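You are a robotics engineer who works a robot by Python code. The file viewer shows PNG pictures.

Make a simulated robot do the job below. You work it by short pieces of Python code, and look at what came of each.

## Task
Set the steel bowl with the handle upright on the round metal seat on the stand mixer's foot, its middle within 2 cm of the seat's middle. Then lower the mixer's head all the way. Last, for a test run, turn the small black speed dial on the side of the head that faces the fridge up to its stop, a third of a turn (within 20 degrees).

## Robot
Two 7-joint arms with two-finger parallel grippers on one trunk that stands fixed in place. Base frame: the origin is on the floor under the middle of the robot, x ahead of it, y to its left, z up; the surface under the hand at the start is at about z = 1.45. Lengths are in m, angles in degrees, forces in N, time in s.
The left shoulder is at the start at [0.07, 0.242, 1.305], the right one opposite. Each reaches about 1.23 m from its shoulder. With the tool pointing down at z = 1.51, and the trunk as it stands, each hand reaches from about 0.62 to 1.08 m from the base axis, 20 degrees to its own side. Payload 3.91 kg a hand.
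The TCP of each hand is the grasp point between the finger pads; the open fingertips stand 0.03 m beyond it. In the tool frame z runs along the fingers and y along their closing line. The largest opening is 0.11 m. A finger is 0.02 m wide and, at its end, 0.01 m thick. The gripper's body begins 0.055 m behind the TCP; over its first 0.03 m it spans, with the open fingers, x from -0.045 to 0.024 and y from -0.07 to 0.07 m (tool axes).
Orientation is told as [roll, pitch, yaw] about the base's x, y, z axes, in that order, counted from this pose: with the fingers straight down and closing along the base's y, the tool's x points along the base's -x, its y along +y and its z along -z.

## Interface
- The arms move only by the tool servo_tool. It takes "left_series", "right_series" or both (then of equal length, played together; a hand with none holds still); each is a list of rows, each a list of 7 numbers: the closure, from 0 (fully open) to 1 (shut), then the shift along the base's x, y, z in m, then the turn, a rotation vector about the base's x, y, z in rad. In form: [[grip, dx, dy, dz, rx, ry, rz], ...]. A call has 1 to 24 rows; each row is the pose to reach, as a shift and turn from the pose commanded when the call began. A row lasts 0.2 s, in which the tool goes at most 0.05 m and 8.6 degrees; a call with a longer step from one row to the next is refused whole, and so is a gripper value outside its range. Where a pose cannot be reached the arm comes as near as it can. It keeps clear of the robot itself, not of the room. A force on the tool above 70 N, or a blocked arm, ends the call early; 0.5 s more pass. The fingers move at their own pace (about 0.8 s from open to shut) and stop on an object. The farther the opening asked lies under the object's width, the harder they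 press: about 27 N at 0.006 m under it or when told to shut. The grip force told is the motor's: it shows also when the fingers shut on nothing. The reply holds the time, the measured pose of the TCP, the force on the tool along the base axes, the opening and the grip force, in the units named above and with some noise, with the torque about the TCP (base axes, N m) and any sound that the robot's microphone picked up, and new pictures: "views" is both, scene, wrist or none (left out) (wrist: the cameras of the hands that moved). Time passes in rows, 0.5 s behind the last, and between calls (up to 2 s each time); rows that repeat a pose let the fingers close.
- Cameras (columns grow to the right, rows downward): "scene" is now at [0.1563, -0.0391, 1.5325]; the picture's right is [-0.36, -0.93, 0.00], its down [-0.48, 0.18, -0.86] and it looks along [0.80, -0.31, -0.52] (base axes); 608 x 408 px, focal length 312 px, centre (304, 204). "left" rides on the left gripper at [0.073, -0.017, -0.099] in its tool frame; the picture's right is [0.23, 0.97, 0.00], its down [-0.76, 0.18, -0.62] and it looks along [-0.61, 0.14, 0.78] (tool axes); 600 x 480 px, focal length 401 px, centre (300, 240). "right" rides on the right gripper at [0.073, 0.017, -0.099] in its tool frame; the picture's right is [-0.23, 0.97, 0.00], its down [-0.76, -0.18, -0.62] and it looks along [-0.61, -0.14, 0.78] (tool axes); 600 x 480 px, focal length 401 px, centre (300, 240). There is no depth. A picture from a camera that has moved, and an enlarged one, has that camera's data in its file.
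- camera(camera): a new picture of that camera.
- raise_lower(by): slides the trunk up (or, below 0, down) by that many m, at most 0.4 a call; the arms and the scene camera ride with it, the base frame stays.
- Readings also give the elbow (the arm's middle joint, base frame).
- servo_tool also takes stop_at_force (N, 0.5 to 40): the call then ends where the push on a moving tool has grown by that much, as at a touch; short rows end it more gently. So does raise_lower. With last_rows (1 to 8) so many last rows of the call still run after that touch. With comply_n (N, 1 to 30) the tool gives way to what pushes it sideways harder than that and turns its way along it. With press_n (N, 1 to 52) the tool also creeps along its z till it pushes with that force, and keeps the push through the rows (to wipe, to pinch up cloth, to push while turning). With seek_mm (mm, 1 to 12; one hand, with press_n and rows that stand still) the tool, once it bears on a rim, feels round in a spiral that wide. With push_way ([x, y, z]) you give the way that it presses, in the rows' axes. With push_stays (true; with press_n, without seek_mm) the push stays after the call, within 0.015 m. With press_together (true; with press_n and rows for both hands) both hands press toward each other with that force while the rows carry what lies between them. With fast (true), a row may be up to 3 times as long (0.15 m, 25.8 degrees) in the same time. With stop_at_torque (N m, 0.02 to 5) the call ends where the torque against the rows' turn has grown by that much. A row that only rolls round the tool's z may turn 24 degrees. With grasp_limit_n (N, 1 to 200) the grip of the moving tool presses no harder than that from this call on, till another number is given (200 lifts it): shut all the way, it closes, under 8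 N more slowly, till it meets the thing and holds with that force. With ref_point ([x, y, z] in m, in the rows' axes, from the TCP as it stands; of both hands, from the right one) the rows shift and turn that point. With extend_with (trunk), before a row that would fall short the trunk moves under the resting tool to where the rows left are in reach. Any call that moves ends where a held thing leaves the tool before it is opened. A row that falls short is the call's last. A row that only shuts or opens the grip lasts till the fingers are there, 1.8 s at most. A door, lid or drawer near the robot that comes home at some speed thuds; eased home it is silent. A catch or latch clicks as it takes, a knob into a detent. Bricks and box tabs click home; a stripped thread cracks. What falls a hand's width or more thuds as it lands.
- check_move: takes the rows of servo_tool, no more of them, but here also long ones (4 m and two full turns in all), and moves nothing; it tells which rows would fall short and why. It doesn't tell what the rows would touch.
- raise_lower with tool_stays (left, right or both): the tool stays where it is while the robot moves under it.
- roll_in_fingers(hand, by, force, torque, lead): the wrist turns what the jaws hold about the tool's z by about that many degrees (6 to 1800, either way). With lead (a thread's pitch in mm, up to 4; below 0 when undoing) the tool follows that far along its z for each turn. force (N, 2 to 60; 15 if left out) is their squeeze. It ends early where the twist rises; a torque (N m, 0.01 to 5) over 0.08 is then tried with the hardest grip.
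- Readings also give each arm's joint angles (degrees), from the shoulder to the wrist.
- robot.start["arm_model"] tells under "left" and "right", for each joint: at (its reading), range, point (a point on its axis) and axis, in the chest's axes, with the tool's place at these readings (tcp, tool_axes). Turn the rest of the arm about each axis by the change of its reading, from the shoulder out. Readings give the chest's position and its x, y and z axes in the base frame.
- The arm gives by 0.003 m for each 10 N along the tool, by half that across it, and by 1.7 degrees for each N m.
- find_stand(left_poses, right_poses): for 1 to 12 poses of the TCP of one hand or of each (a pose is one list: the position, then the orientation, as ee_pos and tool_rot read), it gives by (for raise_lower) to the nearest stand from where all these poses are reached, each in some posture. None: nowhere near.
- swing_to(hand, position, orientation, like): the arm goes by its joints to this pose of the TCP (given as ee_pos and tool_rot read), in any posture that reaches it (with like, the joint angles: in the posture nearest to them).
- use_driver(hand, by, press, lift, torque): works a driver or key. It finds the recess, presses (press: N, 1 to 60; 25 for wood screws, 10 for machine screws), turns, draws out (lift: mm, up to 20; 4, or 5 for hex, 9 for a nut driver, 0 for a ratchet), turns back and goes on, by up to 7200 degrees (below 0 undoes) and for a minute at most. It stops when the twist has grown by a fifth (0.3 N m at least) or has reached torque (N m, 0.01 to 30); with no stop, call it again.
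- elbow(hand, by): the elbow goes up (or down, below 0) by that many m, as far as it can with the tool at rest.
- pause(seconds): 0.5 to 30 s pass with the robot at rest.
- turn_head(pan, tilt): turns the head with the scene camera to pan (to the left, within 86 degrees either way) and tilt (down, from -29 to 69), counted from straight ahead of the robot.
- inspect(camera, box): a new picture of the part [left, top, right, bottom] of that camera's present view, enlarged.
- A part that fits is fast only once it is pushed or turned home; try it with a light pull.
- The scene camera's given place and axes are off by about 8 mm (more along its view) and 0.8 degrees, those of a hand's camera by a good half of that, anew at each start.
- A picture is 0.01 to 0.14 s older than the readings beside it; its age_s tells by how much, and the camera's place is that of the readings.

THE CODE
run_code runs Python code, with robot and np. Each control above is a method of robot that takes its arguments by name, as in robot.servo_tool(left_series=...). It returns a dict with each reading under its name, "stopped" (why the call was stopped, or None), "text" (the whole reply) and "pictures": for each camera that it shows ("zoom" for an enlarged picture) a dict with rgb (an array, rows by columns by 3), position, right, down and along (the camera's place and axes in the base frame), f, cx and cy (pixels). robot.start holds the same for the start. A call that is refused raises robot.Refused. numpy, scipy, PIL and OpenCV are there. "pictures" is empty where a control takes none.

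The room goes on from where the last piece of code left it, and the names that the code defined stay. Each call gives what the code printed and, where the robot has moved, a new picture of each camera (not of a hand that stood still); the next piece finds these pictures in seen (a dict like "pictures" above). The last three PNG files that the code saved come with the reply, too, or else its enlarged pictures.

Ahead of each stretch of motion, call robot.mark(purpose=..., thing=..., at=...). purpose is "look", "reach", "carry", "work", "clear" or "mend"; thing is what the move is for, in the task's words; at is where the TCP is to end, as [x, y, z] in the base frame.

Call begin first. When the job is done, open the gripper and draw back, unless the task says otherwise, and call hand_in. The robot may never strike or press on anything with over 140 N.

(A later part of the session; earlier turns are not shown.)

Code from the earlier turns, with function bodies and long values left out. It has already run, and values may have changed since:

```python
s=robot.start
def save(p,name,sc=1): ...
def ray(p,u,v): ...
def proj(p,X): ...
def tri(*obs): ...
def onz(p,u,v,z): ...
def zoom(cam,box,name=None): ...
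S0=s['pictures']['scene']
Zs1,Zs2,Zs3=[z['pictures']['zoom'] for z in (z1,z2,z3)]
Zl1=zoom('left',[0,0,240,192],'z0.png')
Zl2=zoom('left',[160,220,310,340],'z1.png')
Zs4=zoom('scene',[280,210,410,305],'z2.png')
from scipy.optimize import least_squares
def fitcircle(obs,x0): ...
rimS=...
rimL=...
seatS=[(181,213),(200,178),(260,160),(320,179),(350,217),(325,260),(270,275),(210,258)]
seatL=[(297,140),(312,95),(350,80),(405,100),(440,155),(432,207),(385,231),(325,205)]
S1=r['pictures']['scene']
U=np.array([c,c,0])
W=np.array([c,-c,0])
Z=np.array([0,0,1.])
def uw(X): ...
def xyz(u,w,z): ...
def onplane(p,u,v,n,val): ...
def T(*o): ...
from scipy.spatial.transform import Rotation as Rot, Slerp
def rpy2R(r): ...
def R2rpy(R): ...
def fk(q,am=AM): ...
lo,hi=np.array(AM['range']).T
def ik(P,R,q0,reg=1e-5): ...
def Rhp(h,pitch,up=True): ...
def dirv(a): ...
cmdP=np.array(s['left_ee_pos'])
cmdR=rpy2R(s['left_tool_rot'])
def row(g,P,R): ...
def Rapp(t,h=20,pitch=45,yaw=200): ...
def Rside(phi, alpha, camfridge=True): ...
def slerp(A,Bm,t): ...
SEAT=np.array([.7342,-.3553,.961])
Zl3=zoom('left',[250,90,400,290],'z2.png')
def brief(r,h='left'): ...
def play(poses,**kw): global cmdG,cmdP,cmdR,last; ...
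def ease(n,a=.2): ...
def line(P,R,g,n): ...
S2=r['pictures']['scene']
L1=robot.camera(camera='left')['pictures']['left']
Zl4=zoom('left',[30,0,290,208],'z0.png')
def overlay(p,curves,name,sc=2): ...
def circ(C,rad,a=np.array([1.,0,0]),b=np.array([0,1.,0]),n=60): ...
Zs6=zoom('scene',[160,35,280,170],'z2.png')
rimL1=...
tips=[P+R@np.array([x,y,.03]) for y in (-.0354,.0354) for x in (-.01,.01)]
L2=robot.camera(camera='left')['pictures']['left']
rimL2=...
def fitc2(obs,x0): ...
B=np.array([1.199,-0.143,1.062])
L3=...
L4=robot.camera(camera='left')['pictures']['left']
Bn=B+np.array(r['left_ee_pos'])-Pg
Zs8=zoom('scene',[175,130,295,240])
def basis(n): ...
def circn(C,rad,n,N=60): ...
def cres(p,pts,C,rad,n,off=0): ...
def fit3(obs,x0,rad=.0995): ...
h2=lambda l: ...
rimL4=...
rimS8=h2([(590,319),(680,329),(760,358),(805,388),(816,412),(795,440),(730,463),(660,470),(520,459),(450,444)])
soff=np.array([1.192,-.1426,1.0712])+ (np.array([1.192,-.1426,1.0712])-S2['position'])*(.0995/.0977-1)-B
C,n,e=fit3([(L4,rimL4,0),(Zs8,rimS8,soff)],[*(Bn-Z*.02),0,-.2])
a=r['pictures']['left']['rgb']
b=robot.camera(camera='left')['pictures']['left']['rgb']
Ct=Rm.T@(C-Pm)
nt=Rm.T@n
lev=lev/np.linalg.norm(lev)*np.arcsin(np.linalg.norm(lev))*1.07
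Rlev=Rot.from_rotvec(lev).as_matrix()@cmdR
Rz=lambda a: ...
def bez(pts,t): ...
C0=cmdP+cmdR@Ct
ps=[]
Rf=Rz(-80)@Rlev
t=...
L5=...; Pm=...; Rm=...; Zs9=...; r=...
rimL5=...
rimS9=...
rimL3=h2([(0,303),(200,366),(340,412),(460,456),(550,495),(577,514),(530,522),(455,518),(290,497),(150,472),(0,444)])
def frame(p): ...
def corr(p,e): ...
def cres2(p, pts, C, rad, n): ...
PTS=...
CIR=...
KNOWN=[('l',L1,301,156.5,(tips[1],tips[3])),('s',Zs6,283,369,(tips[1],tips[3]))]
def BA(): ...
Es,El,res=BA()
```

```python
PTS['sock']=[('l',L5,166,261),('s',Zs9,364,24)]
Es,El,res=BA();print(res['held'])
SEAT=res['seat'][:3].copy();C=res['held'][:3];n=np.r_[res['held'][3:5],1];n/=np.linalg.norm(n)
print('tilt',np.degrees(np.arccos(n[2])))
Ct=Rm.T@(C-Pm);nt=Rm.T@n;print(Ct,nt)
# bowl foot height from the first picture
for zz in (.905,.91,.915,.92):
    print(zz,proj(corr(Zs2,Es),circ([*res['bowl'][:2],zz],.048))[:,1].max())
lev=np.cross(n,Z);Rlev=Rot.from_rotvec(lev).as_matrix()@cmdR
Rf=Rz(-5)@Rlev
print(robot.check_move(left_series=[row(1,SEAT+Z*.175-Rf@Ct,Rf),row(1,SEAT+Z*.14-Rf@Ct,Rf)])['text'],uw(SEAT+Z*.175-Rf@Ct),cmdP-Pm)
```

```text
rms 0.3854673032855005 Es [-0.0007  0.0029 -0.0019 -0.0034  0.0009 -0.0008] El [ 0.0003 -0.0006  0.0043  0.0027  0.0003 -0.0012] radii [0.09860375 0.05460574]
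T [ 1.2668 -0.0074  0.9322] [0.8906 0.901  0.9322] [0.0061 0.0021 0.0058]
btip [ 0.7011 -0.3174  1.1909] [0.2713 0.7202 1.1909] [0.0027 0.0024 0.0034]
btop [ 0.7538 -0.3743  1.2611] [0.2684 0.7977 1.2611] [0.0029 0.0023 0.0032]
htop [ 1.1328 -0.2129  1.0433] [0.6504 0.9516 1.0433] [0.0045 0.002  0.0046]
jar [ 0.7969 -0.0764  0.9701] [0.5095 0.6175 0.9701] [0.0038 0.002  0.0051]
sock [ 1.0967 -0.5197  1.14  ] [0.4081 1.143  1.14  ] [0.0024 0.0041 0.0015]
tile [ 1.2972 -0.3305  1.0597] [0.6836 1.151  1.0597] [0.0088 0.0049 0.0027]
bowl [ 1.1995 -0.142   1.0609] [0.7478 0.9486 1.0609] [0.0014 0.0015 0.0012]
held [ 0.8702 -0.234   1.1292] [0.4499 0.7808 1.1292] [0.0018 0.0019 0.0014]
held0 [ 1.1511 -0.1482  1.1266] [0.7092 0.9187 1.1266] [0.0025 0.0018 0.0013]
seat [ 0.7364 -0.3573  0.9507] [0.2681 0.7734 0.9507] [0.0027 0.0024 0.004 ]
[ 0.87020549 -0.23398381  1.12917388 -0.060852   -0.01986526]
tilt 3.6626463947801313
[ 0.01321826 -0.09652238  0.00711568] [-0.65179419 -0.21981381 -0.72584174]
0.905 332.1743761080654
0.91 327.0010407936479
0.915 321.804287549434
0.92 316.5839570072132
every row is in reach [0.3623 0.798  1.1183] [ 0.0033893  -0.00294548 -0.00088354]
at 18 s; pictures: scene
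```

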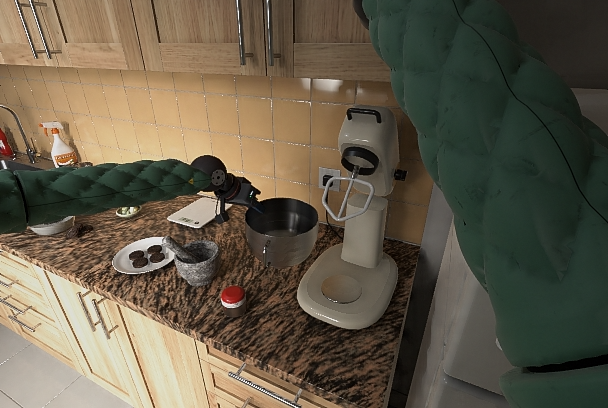

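```python
cS=lambda p:corr(p,Es);cL=lambda p:corr(p,El)
b1=tri((cL(Zl1),207,185),(cS(Zs3),286,359));b2=tri((cL(Zl1),105,243),(cS(Zs3),310,292));print(uw(b1[0]),b1[1],uw(b2[0]),b2[1])
bt,bp=res['btop'][:3],res['btip'][:3];ax=(bp-bt)/np.linalg.norm(bp-bt)
mir=lambda X:bt+2*ax*((X-bt)@ax)-(X-bt)
print(uw(mir(b1[0])),uw(mir(b2[0])),proj(cS(Zs3),[mir(b1[0]),mir(b2[0])]))
beat=np.vstack([np.linspace(a,b,20) for a,b in [(bp,mir(b1[0])),(mir(b1[0]),mir(b2[0])),(mir(b2[0]),bt),(bp,b1[0])]])
def boxd(X,lo_,hi_): return np.linalg.norm(np.maximum(0,np.maximum(np.array(lo_)-X,X-np.array(hi_))),axis=-1)
def handd(P,R,X,op=.01):
    Y=(X-P)@R
    d=[boxd(Y,[-.026,-.055,-.102],[.026,.055,-.055]),boxd(Y,[-.045,-.02,-.102],[0,.02,-.055]),boxd(Y,[-.012,-op/2-.015,-.06],[.012,op/2+.015,.03]),
       boxd(Y,[0,0,-.19],[0,0,-.125])-.04,np.linalg.norm(Y-[0,0,-.19],axis=1)-.055,np.linalg.norm(Y-[.08,-.019,-.108],axis=1)-.022]
    return np.round([x.min() for x in d],3)
for yaw in (0,-5,-12):
  for hh in (.175,.158,.146):
    Rf=Rz(yaw)@Rlev;print(yaw,hh,handd(SEAT+Z*hh-Rf@Ct,Rf,beat))
  print(robot.check_move(left_series=[row(1,SEAT+Z*.16-Rf@Ct,Rf),row(1,SEAT+Z*.14-Rf@Ct,Rf)])['text'])
```

```text
[0.2213 0.7417 1.2128] [0.0021, 0.0021] [0.2163 0.7868 1.249 ] [0.0003, 0.0003]
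[0.3196 0.7462 1.2119] [0.3213 0.7868 1.2534] [[160.17945588 333.77910132]
 [178.8229117  264.60518439]]
0 0.175 [0.014 0.049 0.056 0.043 0.072 0.094]
0 0.158 [0.02  0.052 0.069 0.045 0.067 0.103]
0 0.146 [0.027 0.055 0.079 0.049 0.065 0.11 ]
every row is in reach
-5 0.175 [0.016 0.051 0.059 0.043 0.072 0.093]
-5 0.158 [0.021 0.055 0.071 0.046 0.067 0.103]
-5 0.146 [0.028 0.058 0.081 0.049 0.064 0.11 ]
every row is in reach
-12 0.175 [0.02  0.053 0.064 0.045 0.071 0.092]
-12 0.158 [0.025 0.058 0.075 0.047 0.066 0.102]
-12 0.146 [0.031 0.063 0.084 0.051 0.064 0.11 ]
every row is in reach
at 18 s; pictures: scene
```

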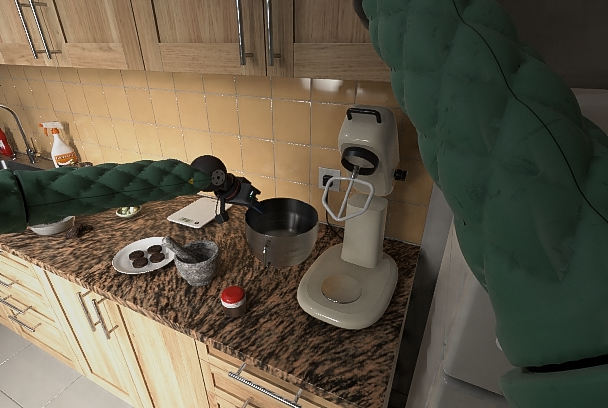

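```python
off=cmdP-Pm
Rf=Rz(-7)@Rlev
ps=line(SEAT+Z*.165-Rf@Ct+off*.7,Rf,1,9)
r=play(ps,views='both');L6=robot.camera(camera='left')['pictures']['left']
Pm=np.array(r['left_ee_pos']);Rm=rpy2R(r['left_tool_rot']);print(cmdP-Pm,Pm+Rm@Ct-SEAT)
overlay(cL(L6),[circn(Pm+Rm@Ct,.0986,Rm@nt)],'z0.png')
Zs10=zoom('scene',[270,190,420,335]);overlay(cS(Zs10),[circn(Pm+Rm@Ct,.0986,Rm@nt),circ(SEAT,.0546)],'z1.png')
```

```text
stop None | pos [0.8228, -0.3115, 1.1095] uw [0.3615, 0.8021, 1.1095] rot [-16.9, -40.1, -47.5] 
 F [0.2, 0.9, -5.8] T [0.26, -0.52, -0.01] w 0.011 ff 27.4 
 q [97.5, 7.4, -105.1, 84.2, -84.1, 33.6, -157.2] elbow uw [0.6272, 0.2349, 1.3652] chest [0.0145, -0.0039, 1.3042]
[ 0.0016943  -0.00156563 -0.00180284] [ 0.00068974 -0.00045351  0.16657724]
at 21 s; pictures: scene, left, z0.png, z1.png
```

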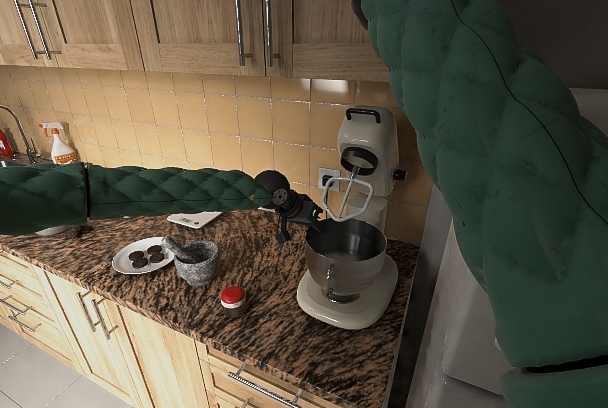

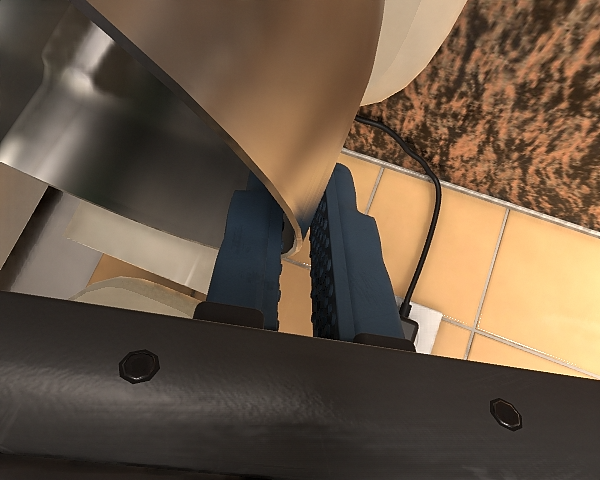

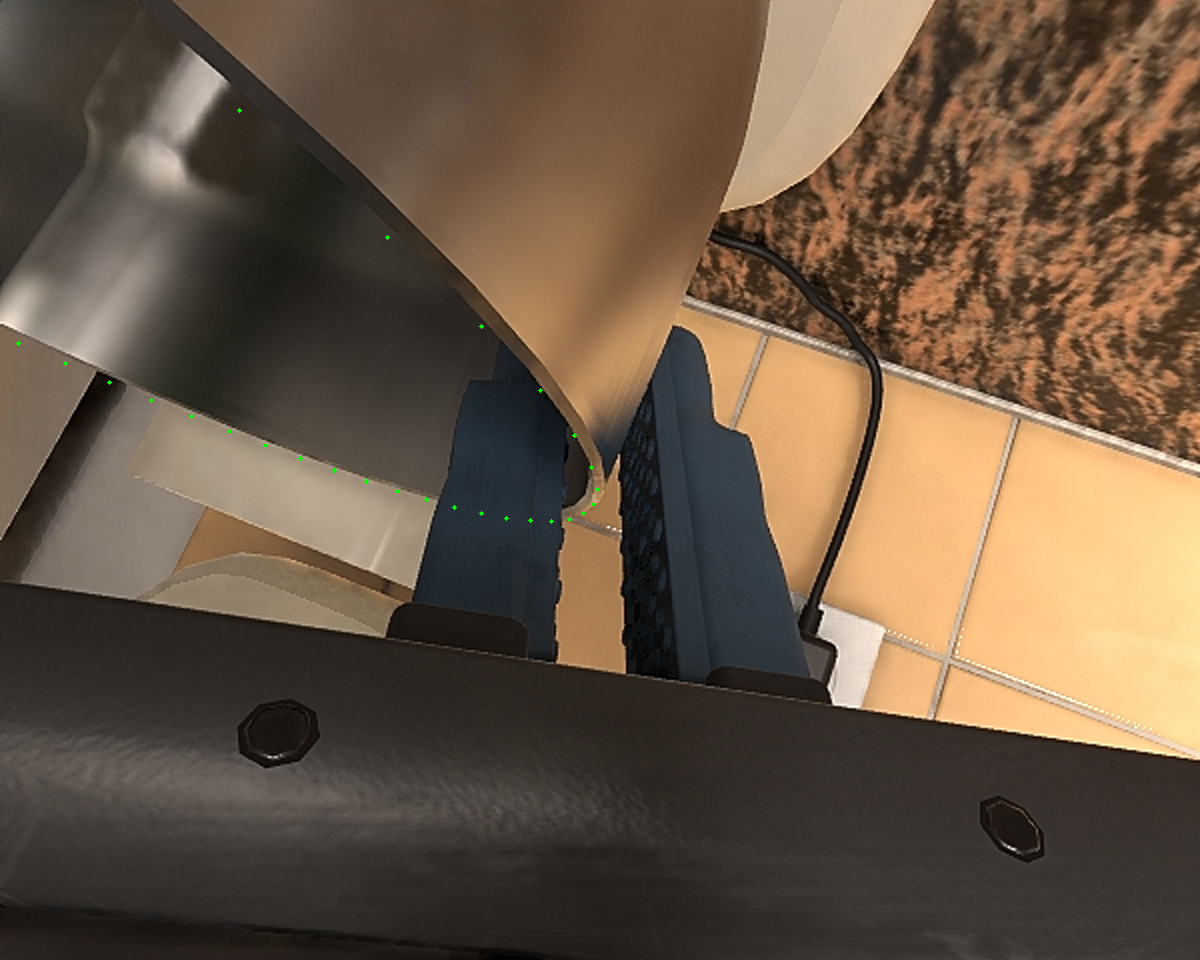

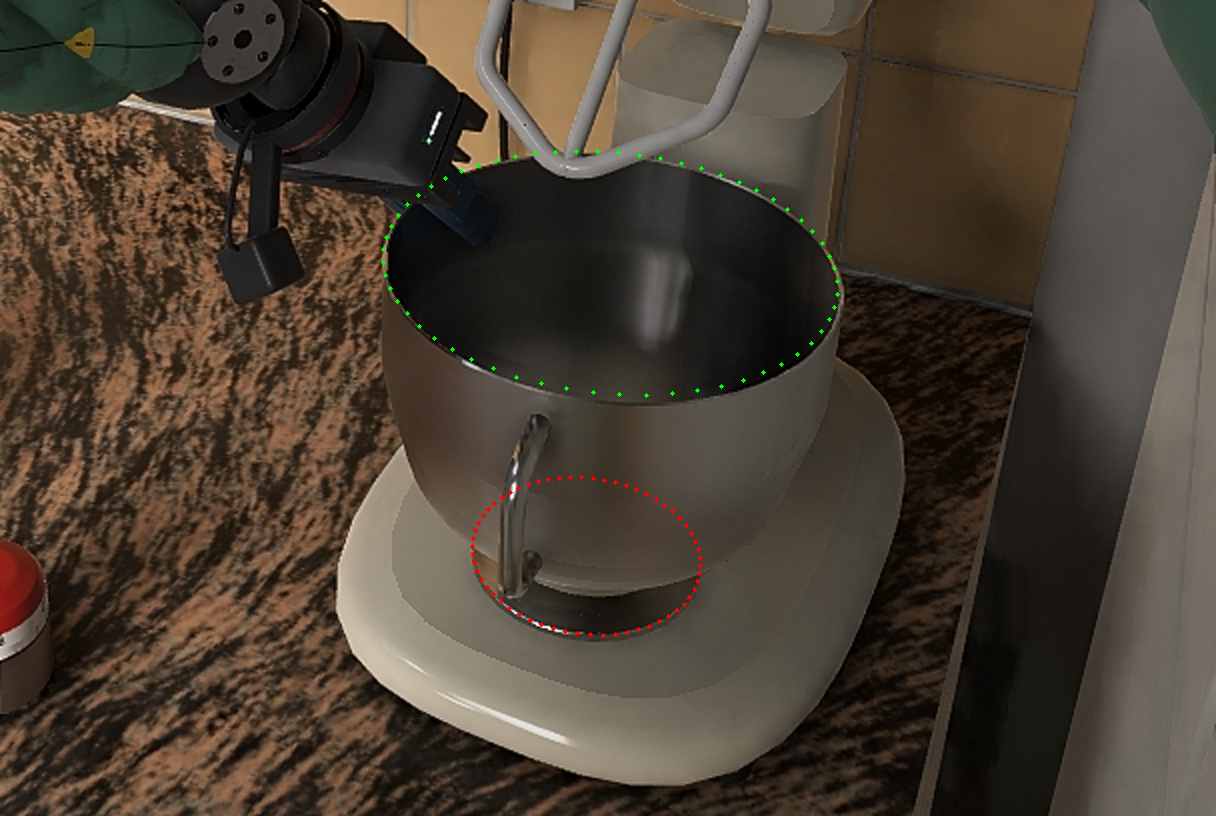

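```python
P0=cmdP.copy();Rk=cmdR.copy()
ps=[(1,P0-Z*d,Rk) for d in (.005,.010,.014,.017,.020,.022,.024,.026,.028)]
r=play(ps,stop_at_force=4.5,views='both');print(r['text'])
L7=r['pictures']['left']
Pm=np.array(r['left_ee_pos']);Rm=rpy2R(r['left_tool_rot'])
Zs11=zoom('scene',[270,190,420,335]);overlay(cS(Zs11),[circ(SEAT+Z*.146,.0986),circ(SEAT,.0546)],'z1.png')
overlay(cL(L7),[circ(SEAT+Z*.146,.0986)],'z0.png')
```

```text
stop stopped in row 6 (left hand): the force on the tool changed by as much as was asked; the commanded pose now lies on the row's line, as far along as the tool got | pos [0.8237, -0.3102, 1.0937] uw [0.3631, 0.8018, 1.0937] rot [-17.2, -40.0, -47.2] 
 F [-0.2, 0.3, -2.9] T [0.23, -0.46, -0.02] w 0.0109 ff 27.0 
 q [96.3, 7.4, -105.3, 83.9, -84.7, 33.0, -157.5] elbow uw [0.6263, 0.2344, 1.3557] chest [0.0145, -0.0042, 1.3042]
time: 22.6
left_ee_pos: [0.8237, -0.3102, 1.0937]
left_tool_rot: [-17.2, -40.0, -47.2]
left_ft_force: [-0.2, 0.3, -2.9]
left_ft_torque: [0.23, -0.46, -0.02]
left_grip_width: 0.0109
left_finger_force: 27.0
left_joint angles: [96.3, 7.4, -105.3, 83.9, -84.7, 33.0, -157.5]
left_elbow: [0.6086, 0.2771, 1.3557]
right_ee_pos: [0.495, -0.7378, 1.6386]
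right_tool_rot: [0.2, 0.1, 0.0]
right_ft_force: [0.5, 0.6, 0.2]
right_ft_torque: [-0.03, -0.02, -0.01]
right_grip_width: 0.1101
right_finger_force: 0.0
right_joint angles: [122.4, 1.6, 63.8, 82.8, 58.1, 115.1, 80.7]
right_elbow: [0.5151, -0.2903, 1.6044]
left joints allow a turn about the tool's z of: [10.0, -360.0]
trunk travel left (down, up): [-0.75, 0.19]
chest position: [0.0145, -0.0042, 1.3042]
chest axes: [[0.9999, 0.0, -0.0111], [0.0001, 1.0, 0.0034], [0.0111, -0.0034, 0.9999]]
head pan, tilt: [-20.1, 26.1]
stopped in row 6 (left hand): the force on the tool changed by as much as was asked; the commanded pose now lies on the row's line, as far along as the tool got
at 23 s; pictures: scene, left, z1.png, z0.png
```

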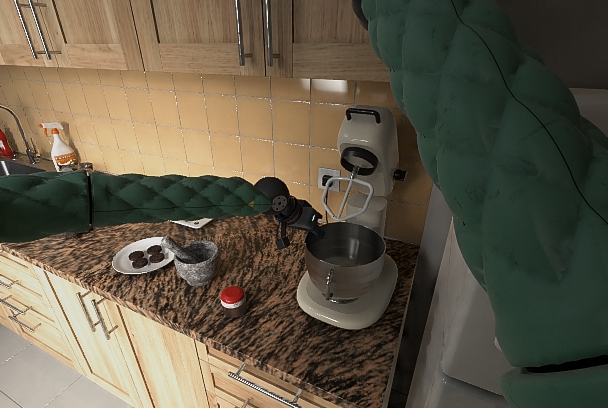

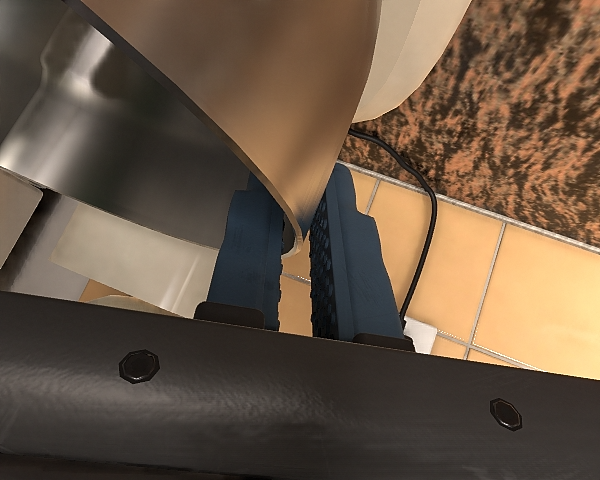

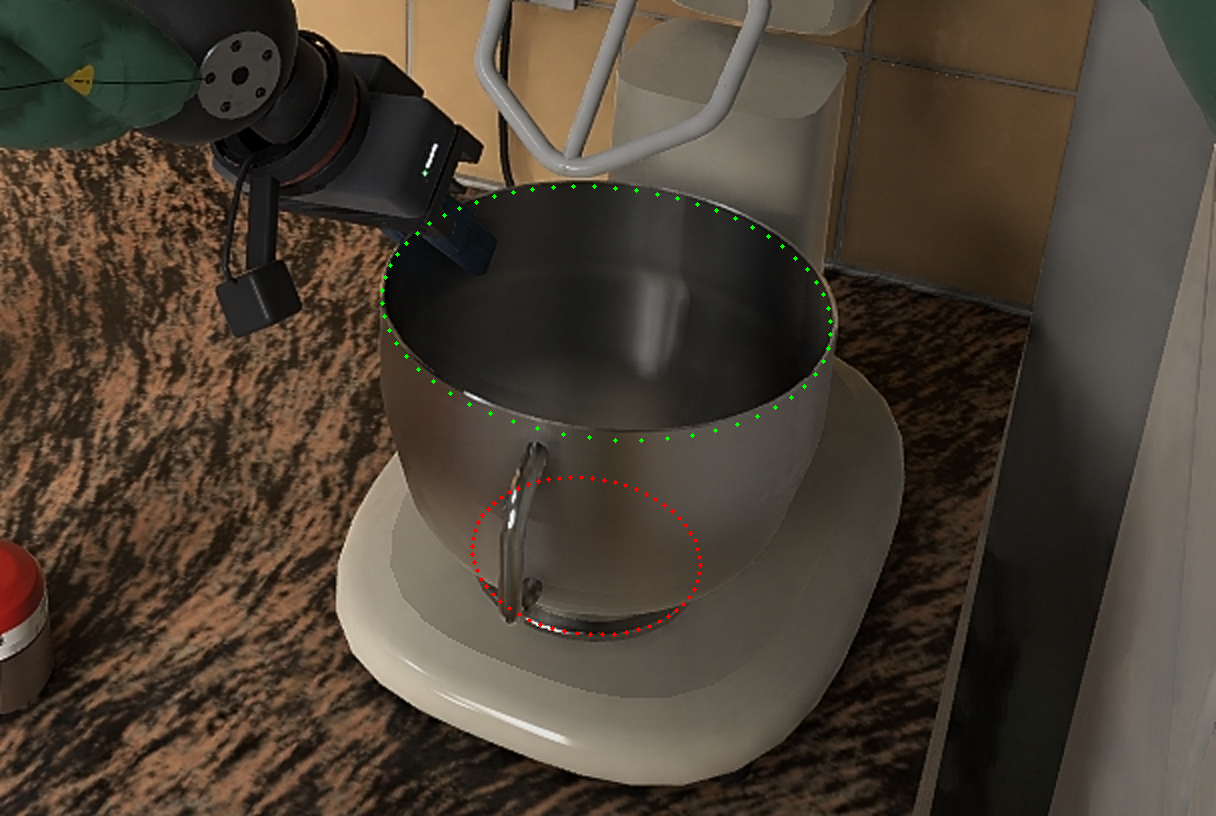

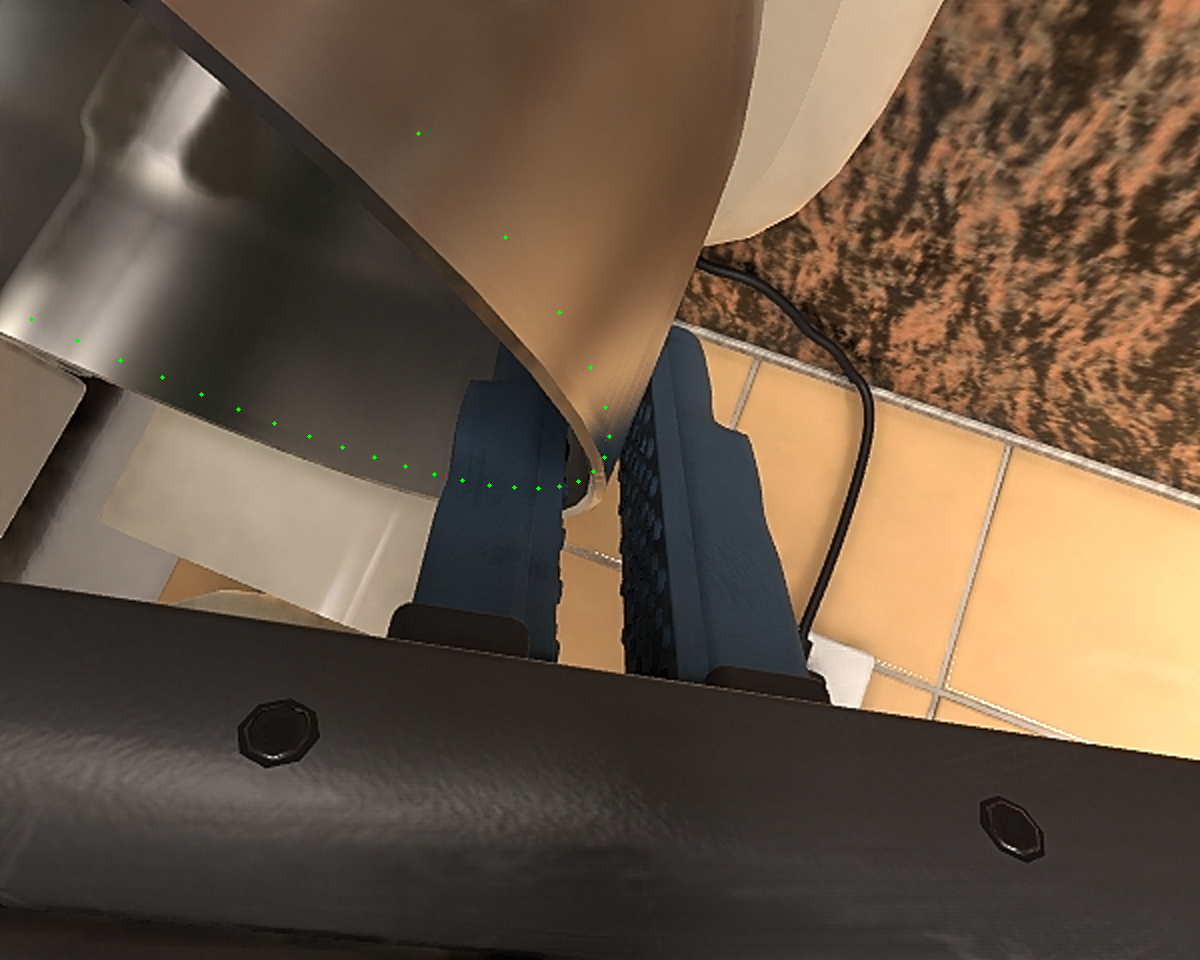

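```python
cmdG=1.0
chest_p=np.array(r['chest position']);chest_R=np.array(r['chest axes']).T
print(fk(r['left_joint angles'])[0]-Pm, fk(r['right_joint angles'],s['arm_model']['right'])[0]-r['right_ee_pos'])
chest_p=chest_p-(fk(r['left_joint angles'])[0]-Pm)
AMs=s['arm_model'];M=np.array([U,W,Z])
OBS={'fridge':([-.6,.55,0],[.02,1.12,1.45]),'fh':([-.07,.48,.5],[-.01,.56,1.42]),'cab':([.1,.84,1.465],[3,1.2,2.3]),'counter':([.1,.5,0],[3,1.2,.915]),
 'head':([.2,.71,1.14],[.336,1.02,1.27]),'hh':([.225,.675,1.22],[.31,.72,1.245]),'col':([.215,.89,.9],[.32,1.,1.14])}
def spheres(q,h,dz=0):
    P,R,pts=fk(q,AMs[h]);S=[]
    for t in np.linspace(.2,1,8):S.append([*(pts[1]+(pts[3]-pts[1])*t),.062])
    for t in np.linspace(0,.9,12):S.append([*(pts[3]+(pts[5]-pts[3])*t),.052-.012*t])
    S.append([*pts[5],.053])
    for y,rad in [([0,0,-.125],.04),([.08,-.019 if h=='left' else .019,-.108],.021),([0,.035,-.078],.028),([0,-.035,-.078],.028),([-.025,0,-.075],.022)]:S.append([*(P+R@y),rad])
    S=np.array(S);S[:,:3]=S[:,:3]@M.T;S[:,2]+=dz;return S
def clear(q,h,dz=0,obs=None):
    S=spheres(q,h,dz);d={k:(boxd(S[:,:3],*b)-S[:,3]) for k,b in (obs or OBS).items()}
    d['bowl']=np.hypot(np.maximum(0,np.hypot(S[:,0]-.268,S[:,1]-.773)-.1),np.maximum(0,S[:,2]-1.1))-S[:,3]
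    return d
def worst(d,n=2): return [(k,round(float(v.min()),3),int(v.argmin())) for k,v in sorted(d.items(),key=lambda kv:kv[1].min())[:n]]
def ikh(P,R,q0,h,reg=1e-5,avoid=0,dz=0):
    q0=np.clip(q0,lo+.01,hi-.01)
    def f(q):
        p,Rq,_=fk(q,AMs[h]);o=np.r_[p+Z*dz-P,0.2*Rot.from_matrix(Rq@R.T).as_rotvec(),reg*(q-q0)]
        if avoid: o=np.r_[o,avoid*np.maximum(0,.05-np.array([v[:20].min() for v in clear(q,h,dz).values()])),avoid*.002*np.maximum(0,10-np.minimum(q-lo,hi-q))]
        return o
    rr=least_squares(f,q0,bounds=(lo,hi),max_nfev=60);return rr.x,np.linalg.norm(rr.fun[:3]),np.degrees(np.linalg.norm(rr.fun[3:6])/.2)
D=xyz(.178,.90,1.205)
for h,q0 in (('left',[92,-18,-98,77,-130,77,-20]),('right',[130,-10,10,115,0,30,0]),('right',[130,-10,10,115,0,-30,0])):
  for dz in (0,.18):
    print(h,dz);q=np.array(q0,float)
    for phi in (80,50,20,-10,-40):
        q,e,er=ikh(D,Rside(phi,24),q,h,avoid=.05,dz=dz);print(' ',phi,np.round(q),round(e,3),round(er,1),uw(fk(q,AMs[h])[2][3]+Z*dz),worst(clear(q,h,dz),3))
```

```text
[-0.0097839   0.00176545  0.0081778 ] [-0.01545667  0.00237084  0.00714398]
left 0
  80 [  98.  -23.  -90.   58. -108.   90.  -54.] 0.027 7.4 [0.393  0.4014 1.3608] [('head', -0.008, 25), ('cab', 0.038, 20), ('fridge', 0.039, 22)]
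  50 [ 103.  -22.  -99.   67. -120.   74.  -30.] 0.0 0.0 [0.4013 0.3926 1.398 ] [('head', 0.008, 25), ('fridge', 0.02, 22), ('hh', 0.074, 16)]
  20 [ 114.  -23. -117.   78. -140.   61.   14.] 0.0 0.0 [0.3744 0.3776 1.4804] [('head', 0.008, 25), ('fridge', 0.02, 22), ('hh', 0.053, 18)]
  -10 [ 110.  -23. -120.   80. -164.   74.   38.] 0.012 6.6 [0.3837 0.3858 1.4479] [('head', 0.003, 25), ('hh', 0.025, 17), ('fridge', 0.026, 22)]
  -40 [ 113.  -23. -122.   82. -164.   84.   56.] 0.052 26.5 [0.3802 0.3816 1.4643] [('head', -0.011, 25), ('hh', 0.031, 18), ('fridge', 0.034, 20)]
left 0.18
  80 [  81.  -23.  -90.   58. -125.   87.  -53.] 0.028 7.5 [0.3915 0.3997 1.3973] [('head', -0.007, 25), ('cab', 0.036, 20), ('fridge', 0.039, 22)]
  50 [  82.  -22.  -97.   65. -141.   76.  -30.] 0.0 0.0 [0.4048 0.396  1.4024] [('head', 0.008, 25), ('fridge', 0.02, 22), ('hh', 0.075, 16)]
  20 [  93.  -23. -119.   72. -158.   66.   14.] 0.0 0.0 [0.4004 0.4028 1.4865] [('head', 0.008, 25), ('fridge', 0.02, 22), ('hh', 0.05, 18)]
  -10 [  97.  -23. -123.   76. -164.   72.   36.] 0.03 18.3 [0.4009 0.4014 1.5146] [('head', -0.007, 25), ('fridge', 0.038, 22), ('hh', 0.042, 18)]
  -40 [  99.  -23. -125.   79. -164.   83.   56.] 0.072 38.3 [0.4005 0.4001 1.5308] [('head', -0.021, 25), ('hh', 0.041, 21), ('fridge', 0.042, 20)]
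right 0
  80 [ 85. -23.  75. 107. 117. 110.  57.] 0.0 0.1 [0.3719 0.4668 1.2574] [('head', 0.01, 25), ('fridge', 0.02, 22), ('hh', 0.025, 14)]
  50 [ 53. -15.  43. 118. 157. 107.  71.] 0.0 0.0 [0.2772 0.4623 1.0016] [('head', 0.007, 16), ('hh', 0.016, 15), ('fridge', 0.02, 22)]
  20 [ 48. -23.  45. 124. 164.  79.  57.] 0.004 4.7 [0.2978 0.3799 0.9779] [('head', 0.0, 25), ('fridge', 0.026, 22), ('hh', 0.03, 17)]
  -10 [ 11.  36.   4. 124. 164.  48. 129.] 0.0 0.3 [-0.253   0.5421  0.8737] [('fridge', -0.054, 7), ('head', 0.007, 25), ('fh', 0.023, 13)]
  -40 [  8.  37.   2. 116. 110.  27. 167.] 0.0 0.0 [-0.2819  0.5296  0.8751] [('fridge', -0.05, 10), ('head', 0.008, 25), ('bowl', 0.014, 20)]
right 0.18
  80 [ 68. -23.  75. 107. 134. 106.  60.] 0.0 0.0 [0.3487 0.4435 1.292 ] [('head', 0.01, 25), ('fridge', 0.02, 22), ('cab', 0.036, 20)]
  50 [ 44. -22.  54. 116. 164.  91.  65.] 0.0 0.0 [0.2721 0.3702 1.1231] [('head', 0.008, 25), ('fridge', 0.02, 22), ('hh', 0.03, 16)]
  20 [  8.  57. -19. 119. 164.  59. 172.] 0.008 8.5 [-0.3772  0.6043  1.1822] [('fridge', -0.062, 6), ('head', 0.005, 25), ('bowl', 0.054, 23)]
  -10 [  1.  45.  -9. 115. 136.  44. 167.] 0.0 0.0 [-0.3508  0.5305  1.0901] [('fridge', -0.05, 10), ('head', 0.008, 25), ('bowl', 0.041, 23)]
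  -40 [  2.  14.  13. 110.  90.   9. 172.] 0.01 9.7 [-0.1787  0.3694  0.9559] [('fh', -0.047, 13), ('fridge', -0.046, 14), ('head', 0.008, 25)]
right 0
  80 [ 85. -23.  75. 107. 117. 110.  57.] 0.0 0.1 [0.3719 0.4668 1.2574] [('head', 0.01, 25), ('fridge', 0.02, 22), ('hh', 0.025, 14)]
  50 [ 53. -15.  43. 118. 157. 107.  71.] 0.0 0.0 [0.2772 0.4623 1.0016] [('head', 0.007, 16), ('hh', 0.016, 15), ('fridge', 0.02, 22)]
  20 [ 48. -23.  45. 124. 164.  79.  57.] 0.004 4.7 [0.2978 0.3799 0.9779] [('head', 0.0, 25), ('fridge', 0.026, 22), ('hh', 0.03, 17)]
  -10 [ 11.  36.   4. 124. 164.  48. 129.] 0.0 0.3 [-0.253   0.5421  0.8737] [('fridge', -0.054, 7), ('head', 0.007, 25), ('fh', 0.023, 13)]
  -40 [  8.  37.   2. 116. 110.  27. 167.] 0.0 0.0 [-0.2819  0.5296  0.8751] [('fridge', -0.05, 10), ('head', 0.008, 25), ('bowl', 0.014, 20)]
right 0.18
  80 [ 68. -23.  75. 107. 134. 106.  60.] 0.0 0.0 [0.3487 0.4435 1.2921] [('head', 0.01, 25), ('fridge', 0.02, 22), ('cab', 0.036, 20)]
  50 [ 44. -22.  54. 116. 164.  91.  65.] 0.0 0.0 [0.2721 0.3702 1.1231] [('head', 0.008, 25), ('fridge', 0.02, 22), ('hh', 0.03, 16)]
  20 [  8.  57. -19. 119. 164.  59. 172.] 0.008 8.5 [-0.3772  0.6043  1.1822] [('fridge', -0.062, 6), ('head', 0.005, 25), ('bowl', 0.054, 23)]
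  -10 [  1.  45.  -9. 115. 136.  44. 167.] 0.0 0.0 [-0.3508  0.5305  1.0901] [('fridge', -0.05, 10), ('head', 0.008, 25), ('bowl', 0.041, 23)]
  -40 [  2.  14.  13. 110.  90.   9. 172.] 0.01 9.7 [-0.1787  0.3694  0.9559] [('fh', -0.047, 13), ('fridge', -0.046, 14), ('head', 0.008, 25)]
at 23 s; pictures: none, as the robot has not moved
```

```python
def sym(p,a,b,uc=.268):
    o1,d1=ray(p,*a);o2,d2=ray(p,*b)
    f=lambda w:(onplane(p,*a,W,w[0])+onplane(p,*b,W,w[0]))@U/2-uc
    w=least_squares(f,[.8]).x[0];return uw(onplane(p,*a,W,w)),uw(onplane(p,*b,W,w))
print('bar',sym(cS(Zs3),(238,47),(328,55)),'feet',sym(cS(Zs3),(242,73),(331,83)))
H0=xyz(.268,.835,1.407)
Rh=Rside(22,-15)
Pa=cmdP-cmdR[:,2]*.065
Ppre=H0-Rh[:,2]*.11
gO=.6
ps=[(gO,cmdP+(Pa-cmdP)*t,cmdR) for t in (.2,.55,1)]
for t in np.sin(np.linspace(0,np.pi/2,19)[1:])*.5+np.linspace(0,1,19)[1:]*.5:
    ps.append((gO,bez([Pa,Pa-cmdR[:,2]*.08+U*.06,xyz(.38,.70,1.40),Ppre],t),slerp(cmdR,Rh,min(t,1))))
print(np.degrees(Rot.from_matrix(Rh@cmdR.T).magnitude()))
q=np.array(r['left_joint angles'])
for g,P,R in ps:
    q,e,er=ikh(P,R,q,'left');print(uw(P),np.round(q),round(e,3),handd(P,R,beat,.045).min(),worst(clear(q,'left',obs={k:OBS[k] for k in ('cab','fridge')}),2))
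H1=xyz(.268,.685,1.228)
print(robot.check_move(left_series=[row(*p) for p in ps]+[row(1,H0-Rh[:,2]*.012,Rh),row(1,xyz(.272,.73,1.34),Rh),row(1,H1-Rh[:,2]*.012,Rh)])['text'])
for ph in (10,0,-10):
  R2=Rside(ph,-15)
  print(ph,robot.check_move(left_series=[row(*p) for p in ps]+[row(1,H0-Rh[:,2]*.012,Rh),row(1,xyz(.272,.73,1.34),slerp(Rh,R2,.5)),row(1,H1-R2[:,2]*.012,R2)])['text'])
```

```text
bar (array([0.3014, 0.8416, 1.4066]), array([0.2346, 0.8416, 1.406 ])) feet (array([0.3023, 0.8586, 1.3852]), array([0.2337, 0.8586, 1.3838]))
86.99524211849086
[0.3672 0.794  1.1032] [  97.    8. -105.   85.  -84.   34. -157.] 0.0 0.027 [('bowl', 0.04, 24), ('cab', 0.222, 20)]
[0.3745 0.7803 1.1199] [  98.   10. -105.   87.  -84.   34. -157.] 0.0 0.027 [('bowl', 0.057, 24), ('cab', 0.217, 20)]
[0.3838 0.7626 1.1413] [ 100.   12. -104.   90.  -83.   35. -157.] 0.0 0.03 [('bowl', 0.081, 24), ('cab', 0.213, 20)]
[0.3995 0.7529 1.1559] [ 100.   15. -103.   91.  -82.   34. -153.] 0.0 0.054 [('bowl', 0.102, 24), ('cab', 0.217, 20)]
[0.4103 0.7442 1.174 ] [ 100.   17. -102.   92.  -80.   33. -149.] 0.0 0.06 [('bowl', 0.125, 24), ('cab', 0.218, 20)]
[0.4164 0.7366 1.195 ] [ 101.   18. -101.   94.  -79.   32. -144.] 0.0 0.056 [('bowl', 0.149, 24), ('cab', 0.219, 20)]
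[0.4185 0.7303 1.218 ] [ 102.   20. -101.   95.  -78.   31. -138.] 0.0 0.051 [('bowl', 0.17, 23), ('cab', 0.212, 25)]
[0.4171 0.7252 1.2422] [ 103.   20. -101.   96.  -78.   30. -131.] 0.0 0.055 [('bowl', 0.186, 23), ('cab', 0.2, 24)]
[0.4127 0.7212 1.2669] [ 105.   21. -101.   97.  -78.   28. -124.] 0.0 0.064 [('cab', 0.187, 24), ('bowl', 0.201, 23)]
[0.4059 0.7184 1.2913] [ 107.   21. -101.   98.  -79.   26. -116.] 0.0 0.076 [('cab', 0.176, 24), ('bowl', 0.215, 23)]
[0.3973 0.7167 1.3149] [ 110.   21. -102.   99.  -80.   24. -108.] 0.0 0.087 [('cab', 0.166, 24), ('bowl', 0.229, 23)]
[0.3873 0.716  1.3372] [ 112.   21. -103.  100.  -82.   23.  -99.] 0.0 0.095 [('cab', 0.159, 24), ('bowl', 0.243, 23)]
[0.3764 0.7163 1.3577] [ 115.   20. -103.  100.  -85.   21.  -89.] 0.0 0.099 [('cab', 0.153, 24), ('bowl', 0.256, 23)]
[0.3651 0.7173 1.3763] [ 117.   19. -104.  101.  -89.   20.  -79.] 0.0 0.104 [('cab', 0.15, 24), ('bowl', 0.267, 23)]
[0.3537 0.719  1.3926] [ 118.   18. -104.  101.  -94.   20.  -69.] 0.0 0.112 [('cab', 0.147, 24), ('fridge', 0.272, 22)]
[0.3425 0.7213 1.4067] [ 118.   18. -102.  101.  -99.   21.  -60.] 0.0 0.121 [('cab', 0.145, 24), ('fridge', 0.259, 22)]
[0.3317 0.724  1.4186] [ 118.   17. -101.  101. -103.   23.  -51.] 0.0 0.129 [('cab', 0.143, 24), ('fridge', 0.247, 22)]
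[0.3216 0.727  1.4284] [ 117.   17.  -99.  101. -107.   24.  -45.] 0.0 0.136 [('cab', 0.14, 24), ('fridge', 0.237, 22)]
[0.3123 0.7302 1.4362] [ 117.   16.  -97.  101. -110.   26.  -39.] 0.0 0.142 [('cab', 0.138, 24), ('fridge', 0.228, 22)]
[0.3039 0.7334 1.4422] [ 116.   15.  -96.  101. -113.   28.  -34.] 0.0 0.146 [('cab', 0.135, 24), ('fridge', 0.221, 22)]
[0.2965 0.7365 1.4468] [ 115.   14.  -94.  101. -115.   30.  -30.] 0.0 0.148 [('cab', 0.132, 24), ('fridge', 0.214, 22)]
every row is in reach
10 every row is in reach
0 every row is in reach
-10 every row is in reach
at 23 s; pictures: scene
```

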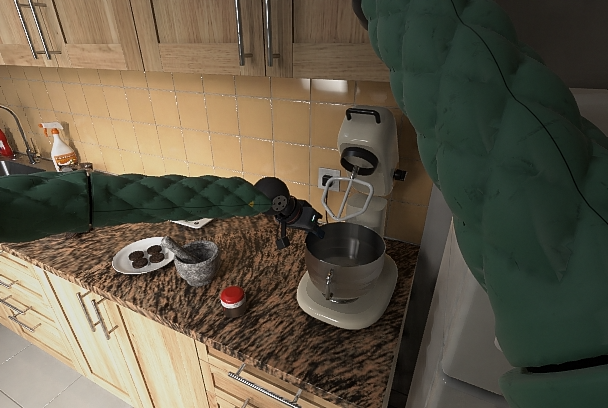

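```python
H0=xyz(.268,.842,1.406)
Rh=Rside(30,-12)
Pa=cmdP-cmdR[:,2]*.065
Ppre=H0-Rh[:,2]*.10
gO=.62
robot.mark(purpose='clear',thing='steel bowl with the handle',at=Pa.tolist())
P0=cmdP.copy();Rk=cmdR.copy()
ps=[(.84,P0-Z*.002,Rk),(gO,P0-Z*.002,Rk)]+[(gO,P0+(Pa-P0)*t,Rk) for t in (.2,.55,1)]
r=play(ps,views='both');La=r['pictures']['left']
if not r['stopped'] and np.linalg.norm(r['left_ft_force'])<3:
    robot.mark(purpose='reach',thing="mixer's head",at=(H0-Rh[:,2]*.018).tolist())
    ps=[(gO+.08*t,bez([Pa,Pa-Rk[:,2]*.08+U*.06,xyz(.38,.70,1.40),Ppre],t),slerp(Rk,Rh,min(t,1))) for t in ease(14,.15)]
    r=play(ps,views='both');L8=robot.camera(camera='left')['pictures']['left']
    overlay(cL(L8),[np.linspace(H0-U*.034,H0+U*.034,9)],'z0.png')
Zs12=zoom('scene',[270,190,420,335]);overlay(cS(Zs12),[circ(SEAT+Z*.146,.0986),circ(SEAT,.0546)],'z1.png')
```

```text
stop None | pos [0.8097, -0.2685, 1.1428] uw [0.3827, 0.7624, 1.1428] rot [-16.9, -40.1, -47.6] 
 F [1.1, -0.8, 0.2] T [0.0, -0.02, 0.03] w 0.042 ff 0.0 
 q [99.5, 12.4, -103.8, 89.9, -84.3, 35.2, -156.4] elbow uw [0.6551, 0.1978, 1.3836] chest [0.0136, -0.0041, 1.3061]
stop None | pos [0.7386, -0.3316, 1.4564] uw [0.2878, 0.7567, 1.4564] rot [-60.3, 5.5, 34.4] 
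 F [0.5, -0.3, 0.5] T [-0.01, -0.01, 0.06] w 0.0327 ff 0.2 
 q [127.0, 9.1, -105.3, 95.5, -95.4, 26.4, -36.0] elbow uw [0.5672, 0.1511, 1.6234] chest [0.0135, -0.0034, 1.3049]
at 29 s; pictures: scene, left, z0.png, z1.png
```

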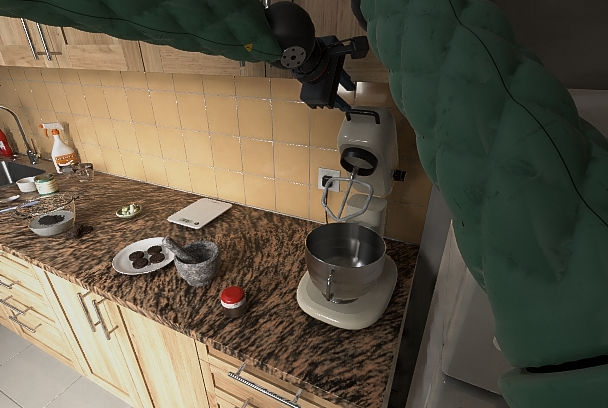

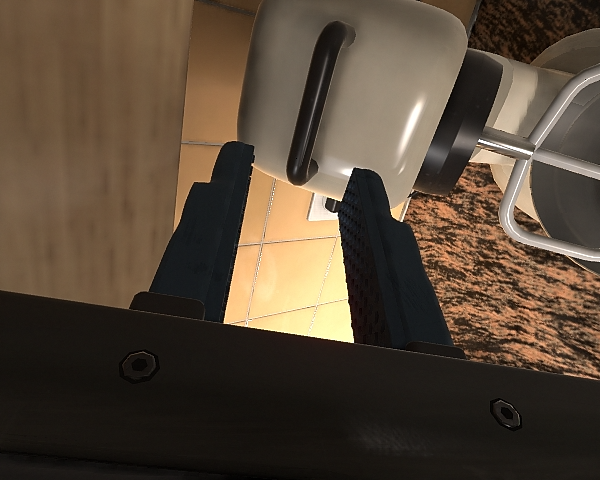

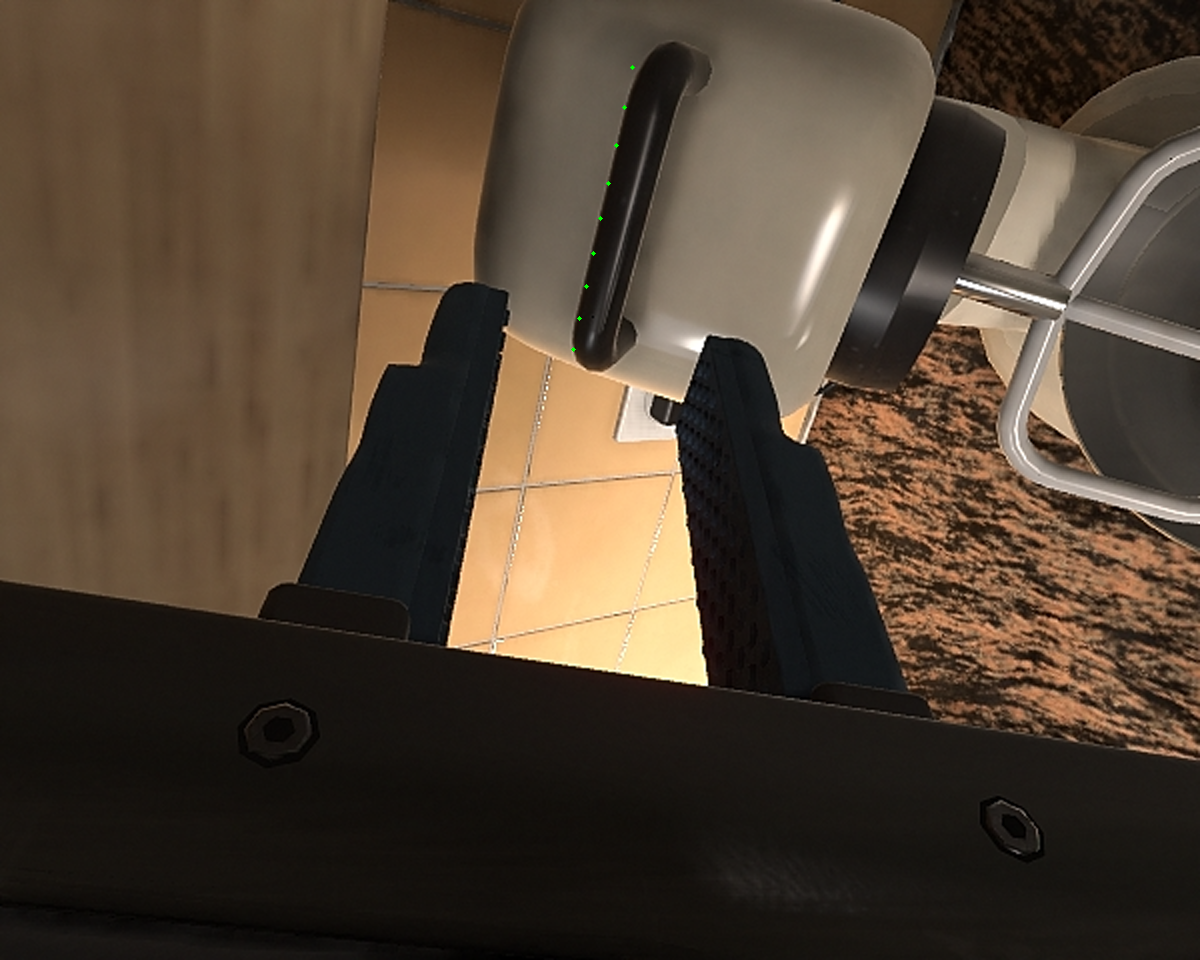

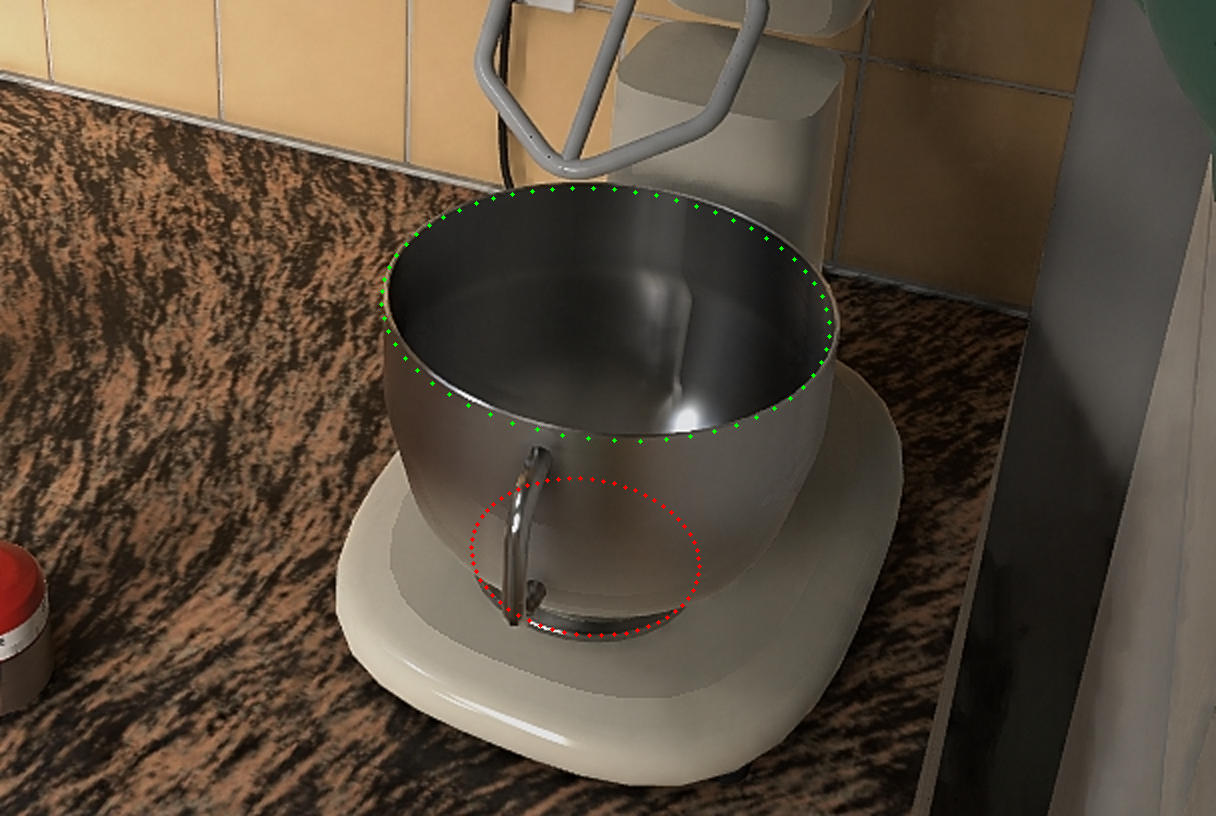

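```python
l8=cL(L8);z3=cS(Zs3)
Zs13=zoom('scene',[310,70,420,230],'z0.png')
def uline(obs):
    # line along u seen in several pictures -> (w,z)
    A=[];b=[]
    for p,u,v in obs:
        o,d=ray(p,u,v);o=M@o;d=M@d;nn=np.array([-d[2],d[1]]);nn/=np.linalg.norm(nn);A.append(nn);b.append(nn@o[1:])
    return np.round(np.linalg.lstsq(np.array(A),np.array(b),rcond=None)[0],4)
print('bar',uline([(l8,314,104),(z3,283,50)]))
print('right corner',T((l8,332,34),(z3,328,55)),'left corner',T((l8,297,173),(z3,238,47)))
print('right foot',T((l8,346,36),(z3,331,83)),'left foot',T((l8,308,168),(z3,242,73)))
print('btop',T((l8,533,152),(z3,249,261)),T((l8,533,152),(z3,249,261),(cL(Zl1),166,345)))
print('cab edge',uline([(l8,182,130),(cS(S0),330,47.5)]),uline([(l8,182,130),(cS(S1),300,229)]))
print('sock',T((l8,307.5,220.5),(cS(Zs9),313.5,17)))
print('col top front',[uw(onplane(z3,u,v,U,.268)) for u,v in [(290,354),(300,312)]],uw(onplane(cS(Zs4),338,119,Z,.945)))
print('col top edge',uline([(cL(L6),120,262),(z3,290,354)]))
print('bowl',fitcircle([(cS(Zs12),h2([(386,290),(420,228),(500,191),(600,182),(700,201),(790,248),(838,320),(800,396),(730,426),(640,436),(540,423),(450,387),(400,338)]))],[*(SEAT+Z*.146),.0986])[0])
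```

```text
bar [0.8273 1.4095]
right corner (array([0.2324, 0.8282, 1.408 ]), [0.0008, 0.0008]) left corner (array([0.297 , 0.8294, 1.4087]), [0.0006, 0.0006])
right foot (array([0.2313, 0.8456, 1.3863]), [0.0003, 0.0003]) left foot (array([0.3002, 0.8502, 1.3869]), [0.0005, 0.0005])
btop (array([0.2676, 0.7958, 1.2618]), [0.0002, 0.0002]) (array([0.2679, 0.7965, 1.2617]), [0.0007, 0.0001, 0.0008])
cab edge [0.8139 1.4736] [0.821  1.4711]
sock (array([0.4917, 1.143 , 1.1388]), [0.0002, 0.0002])
col top front [array([0.268 , 0.9737, 1.0986]), array([0.268 , 0.9986, 1.1342])] [0.2557 0.8976 0.945 ]
col top edge [0.9011 1.1361]
bowl [ 0.1574 -0.0377  1.5385  0.    ]
at 29 s; pictures: z0.png
```

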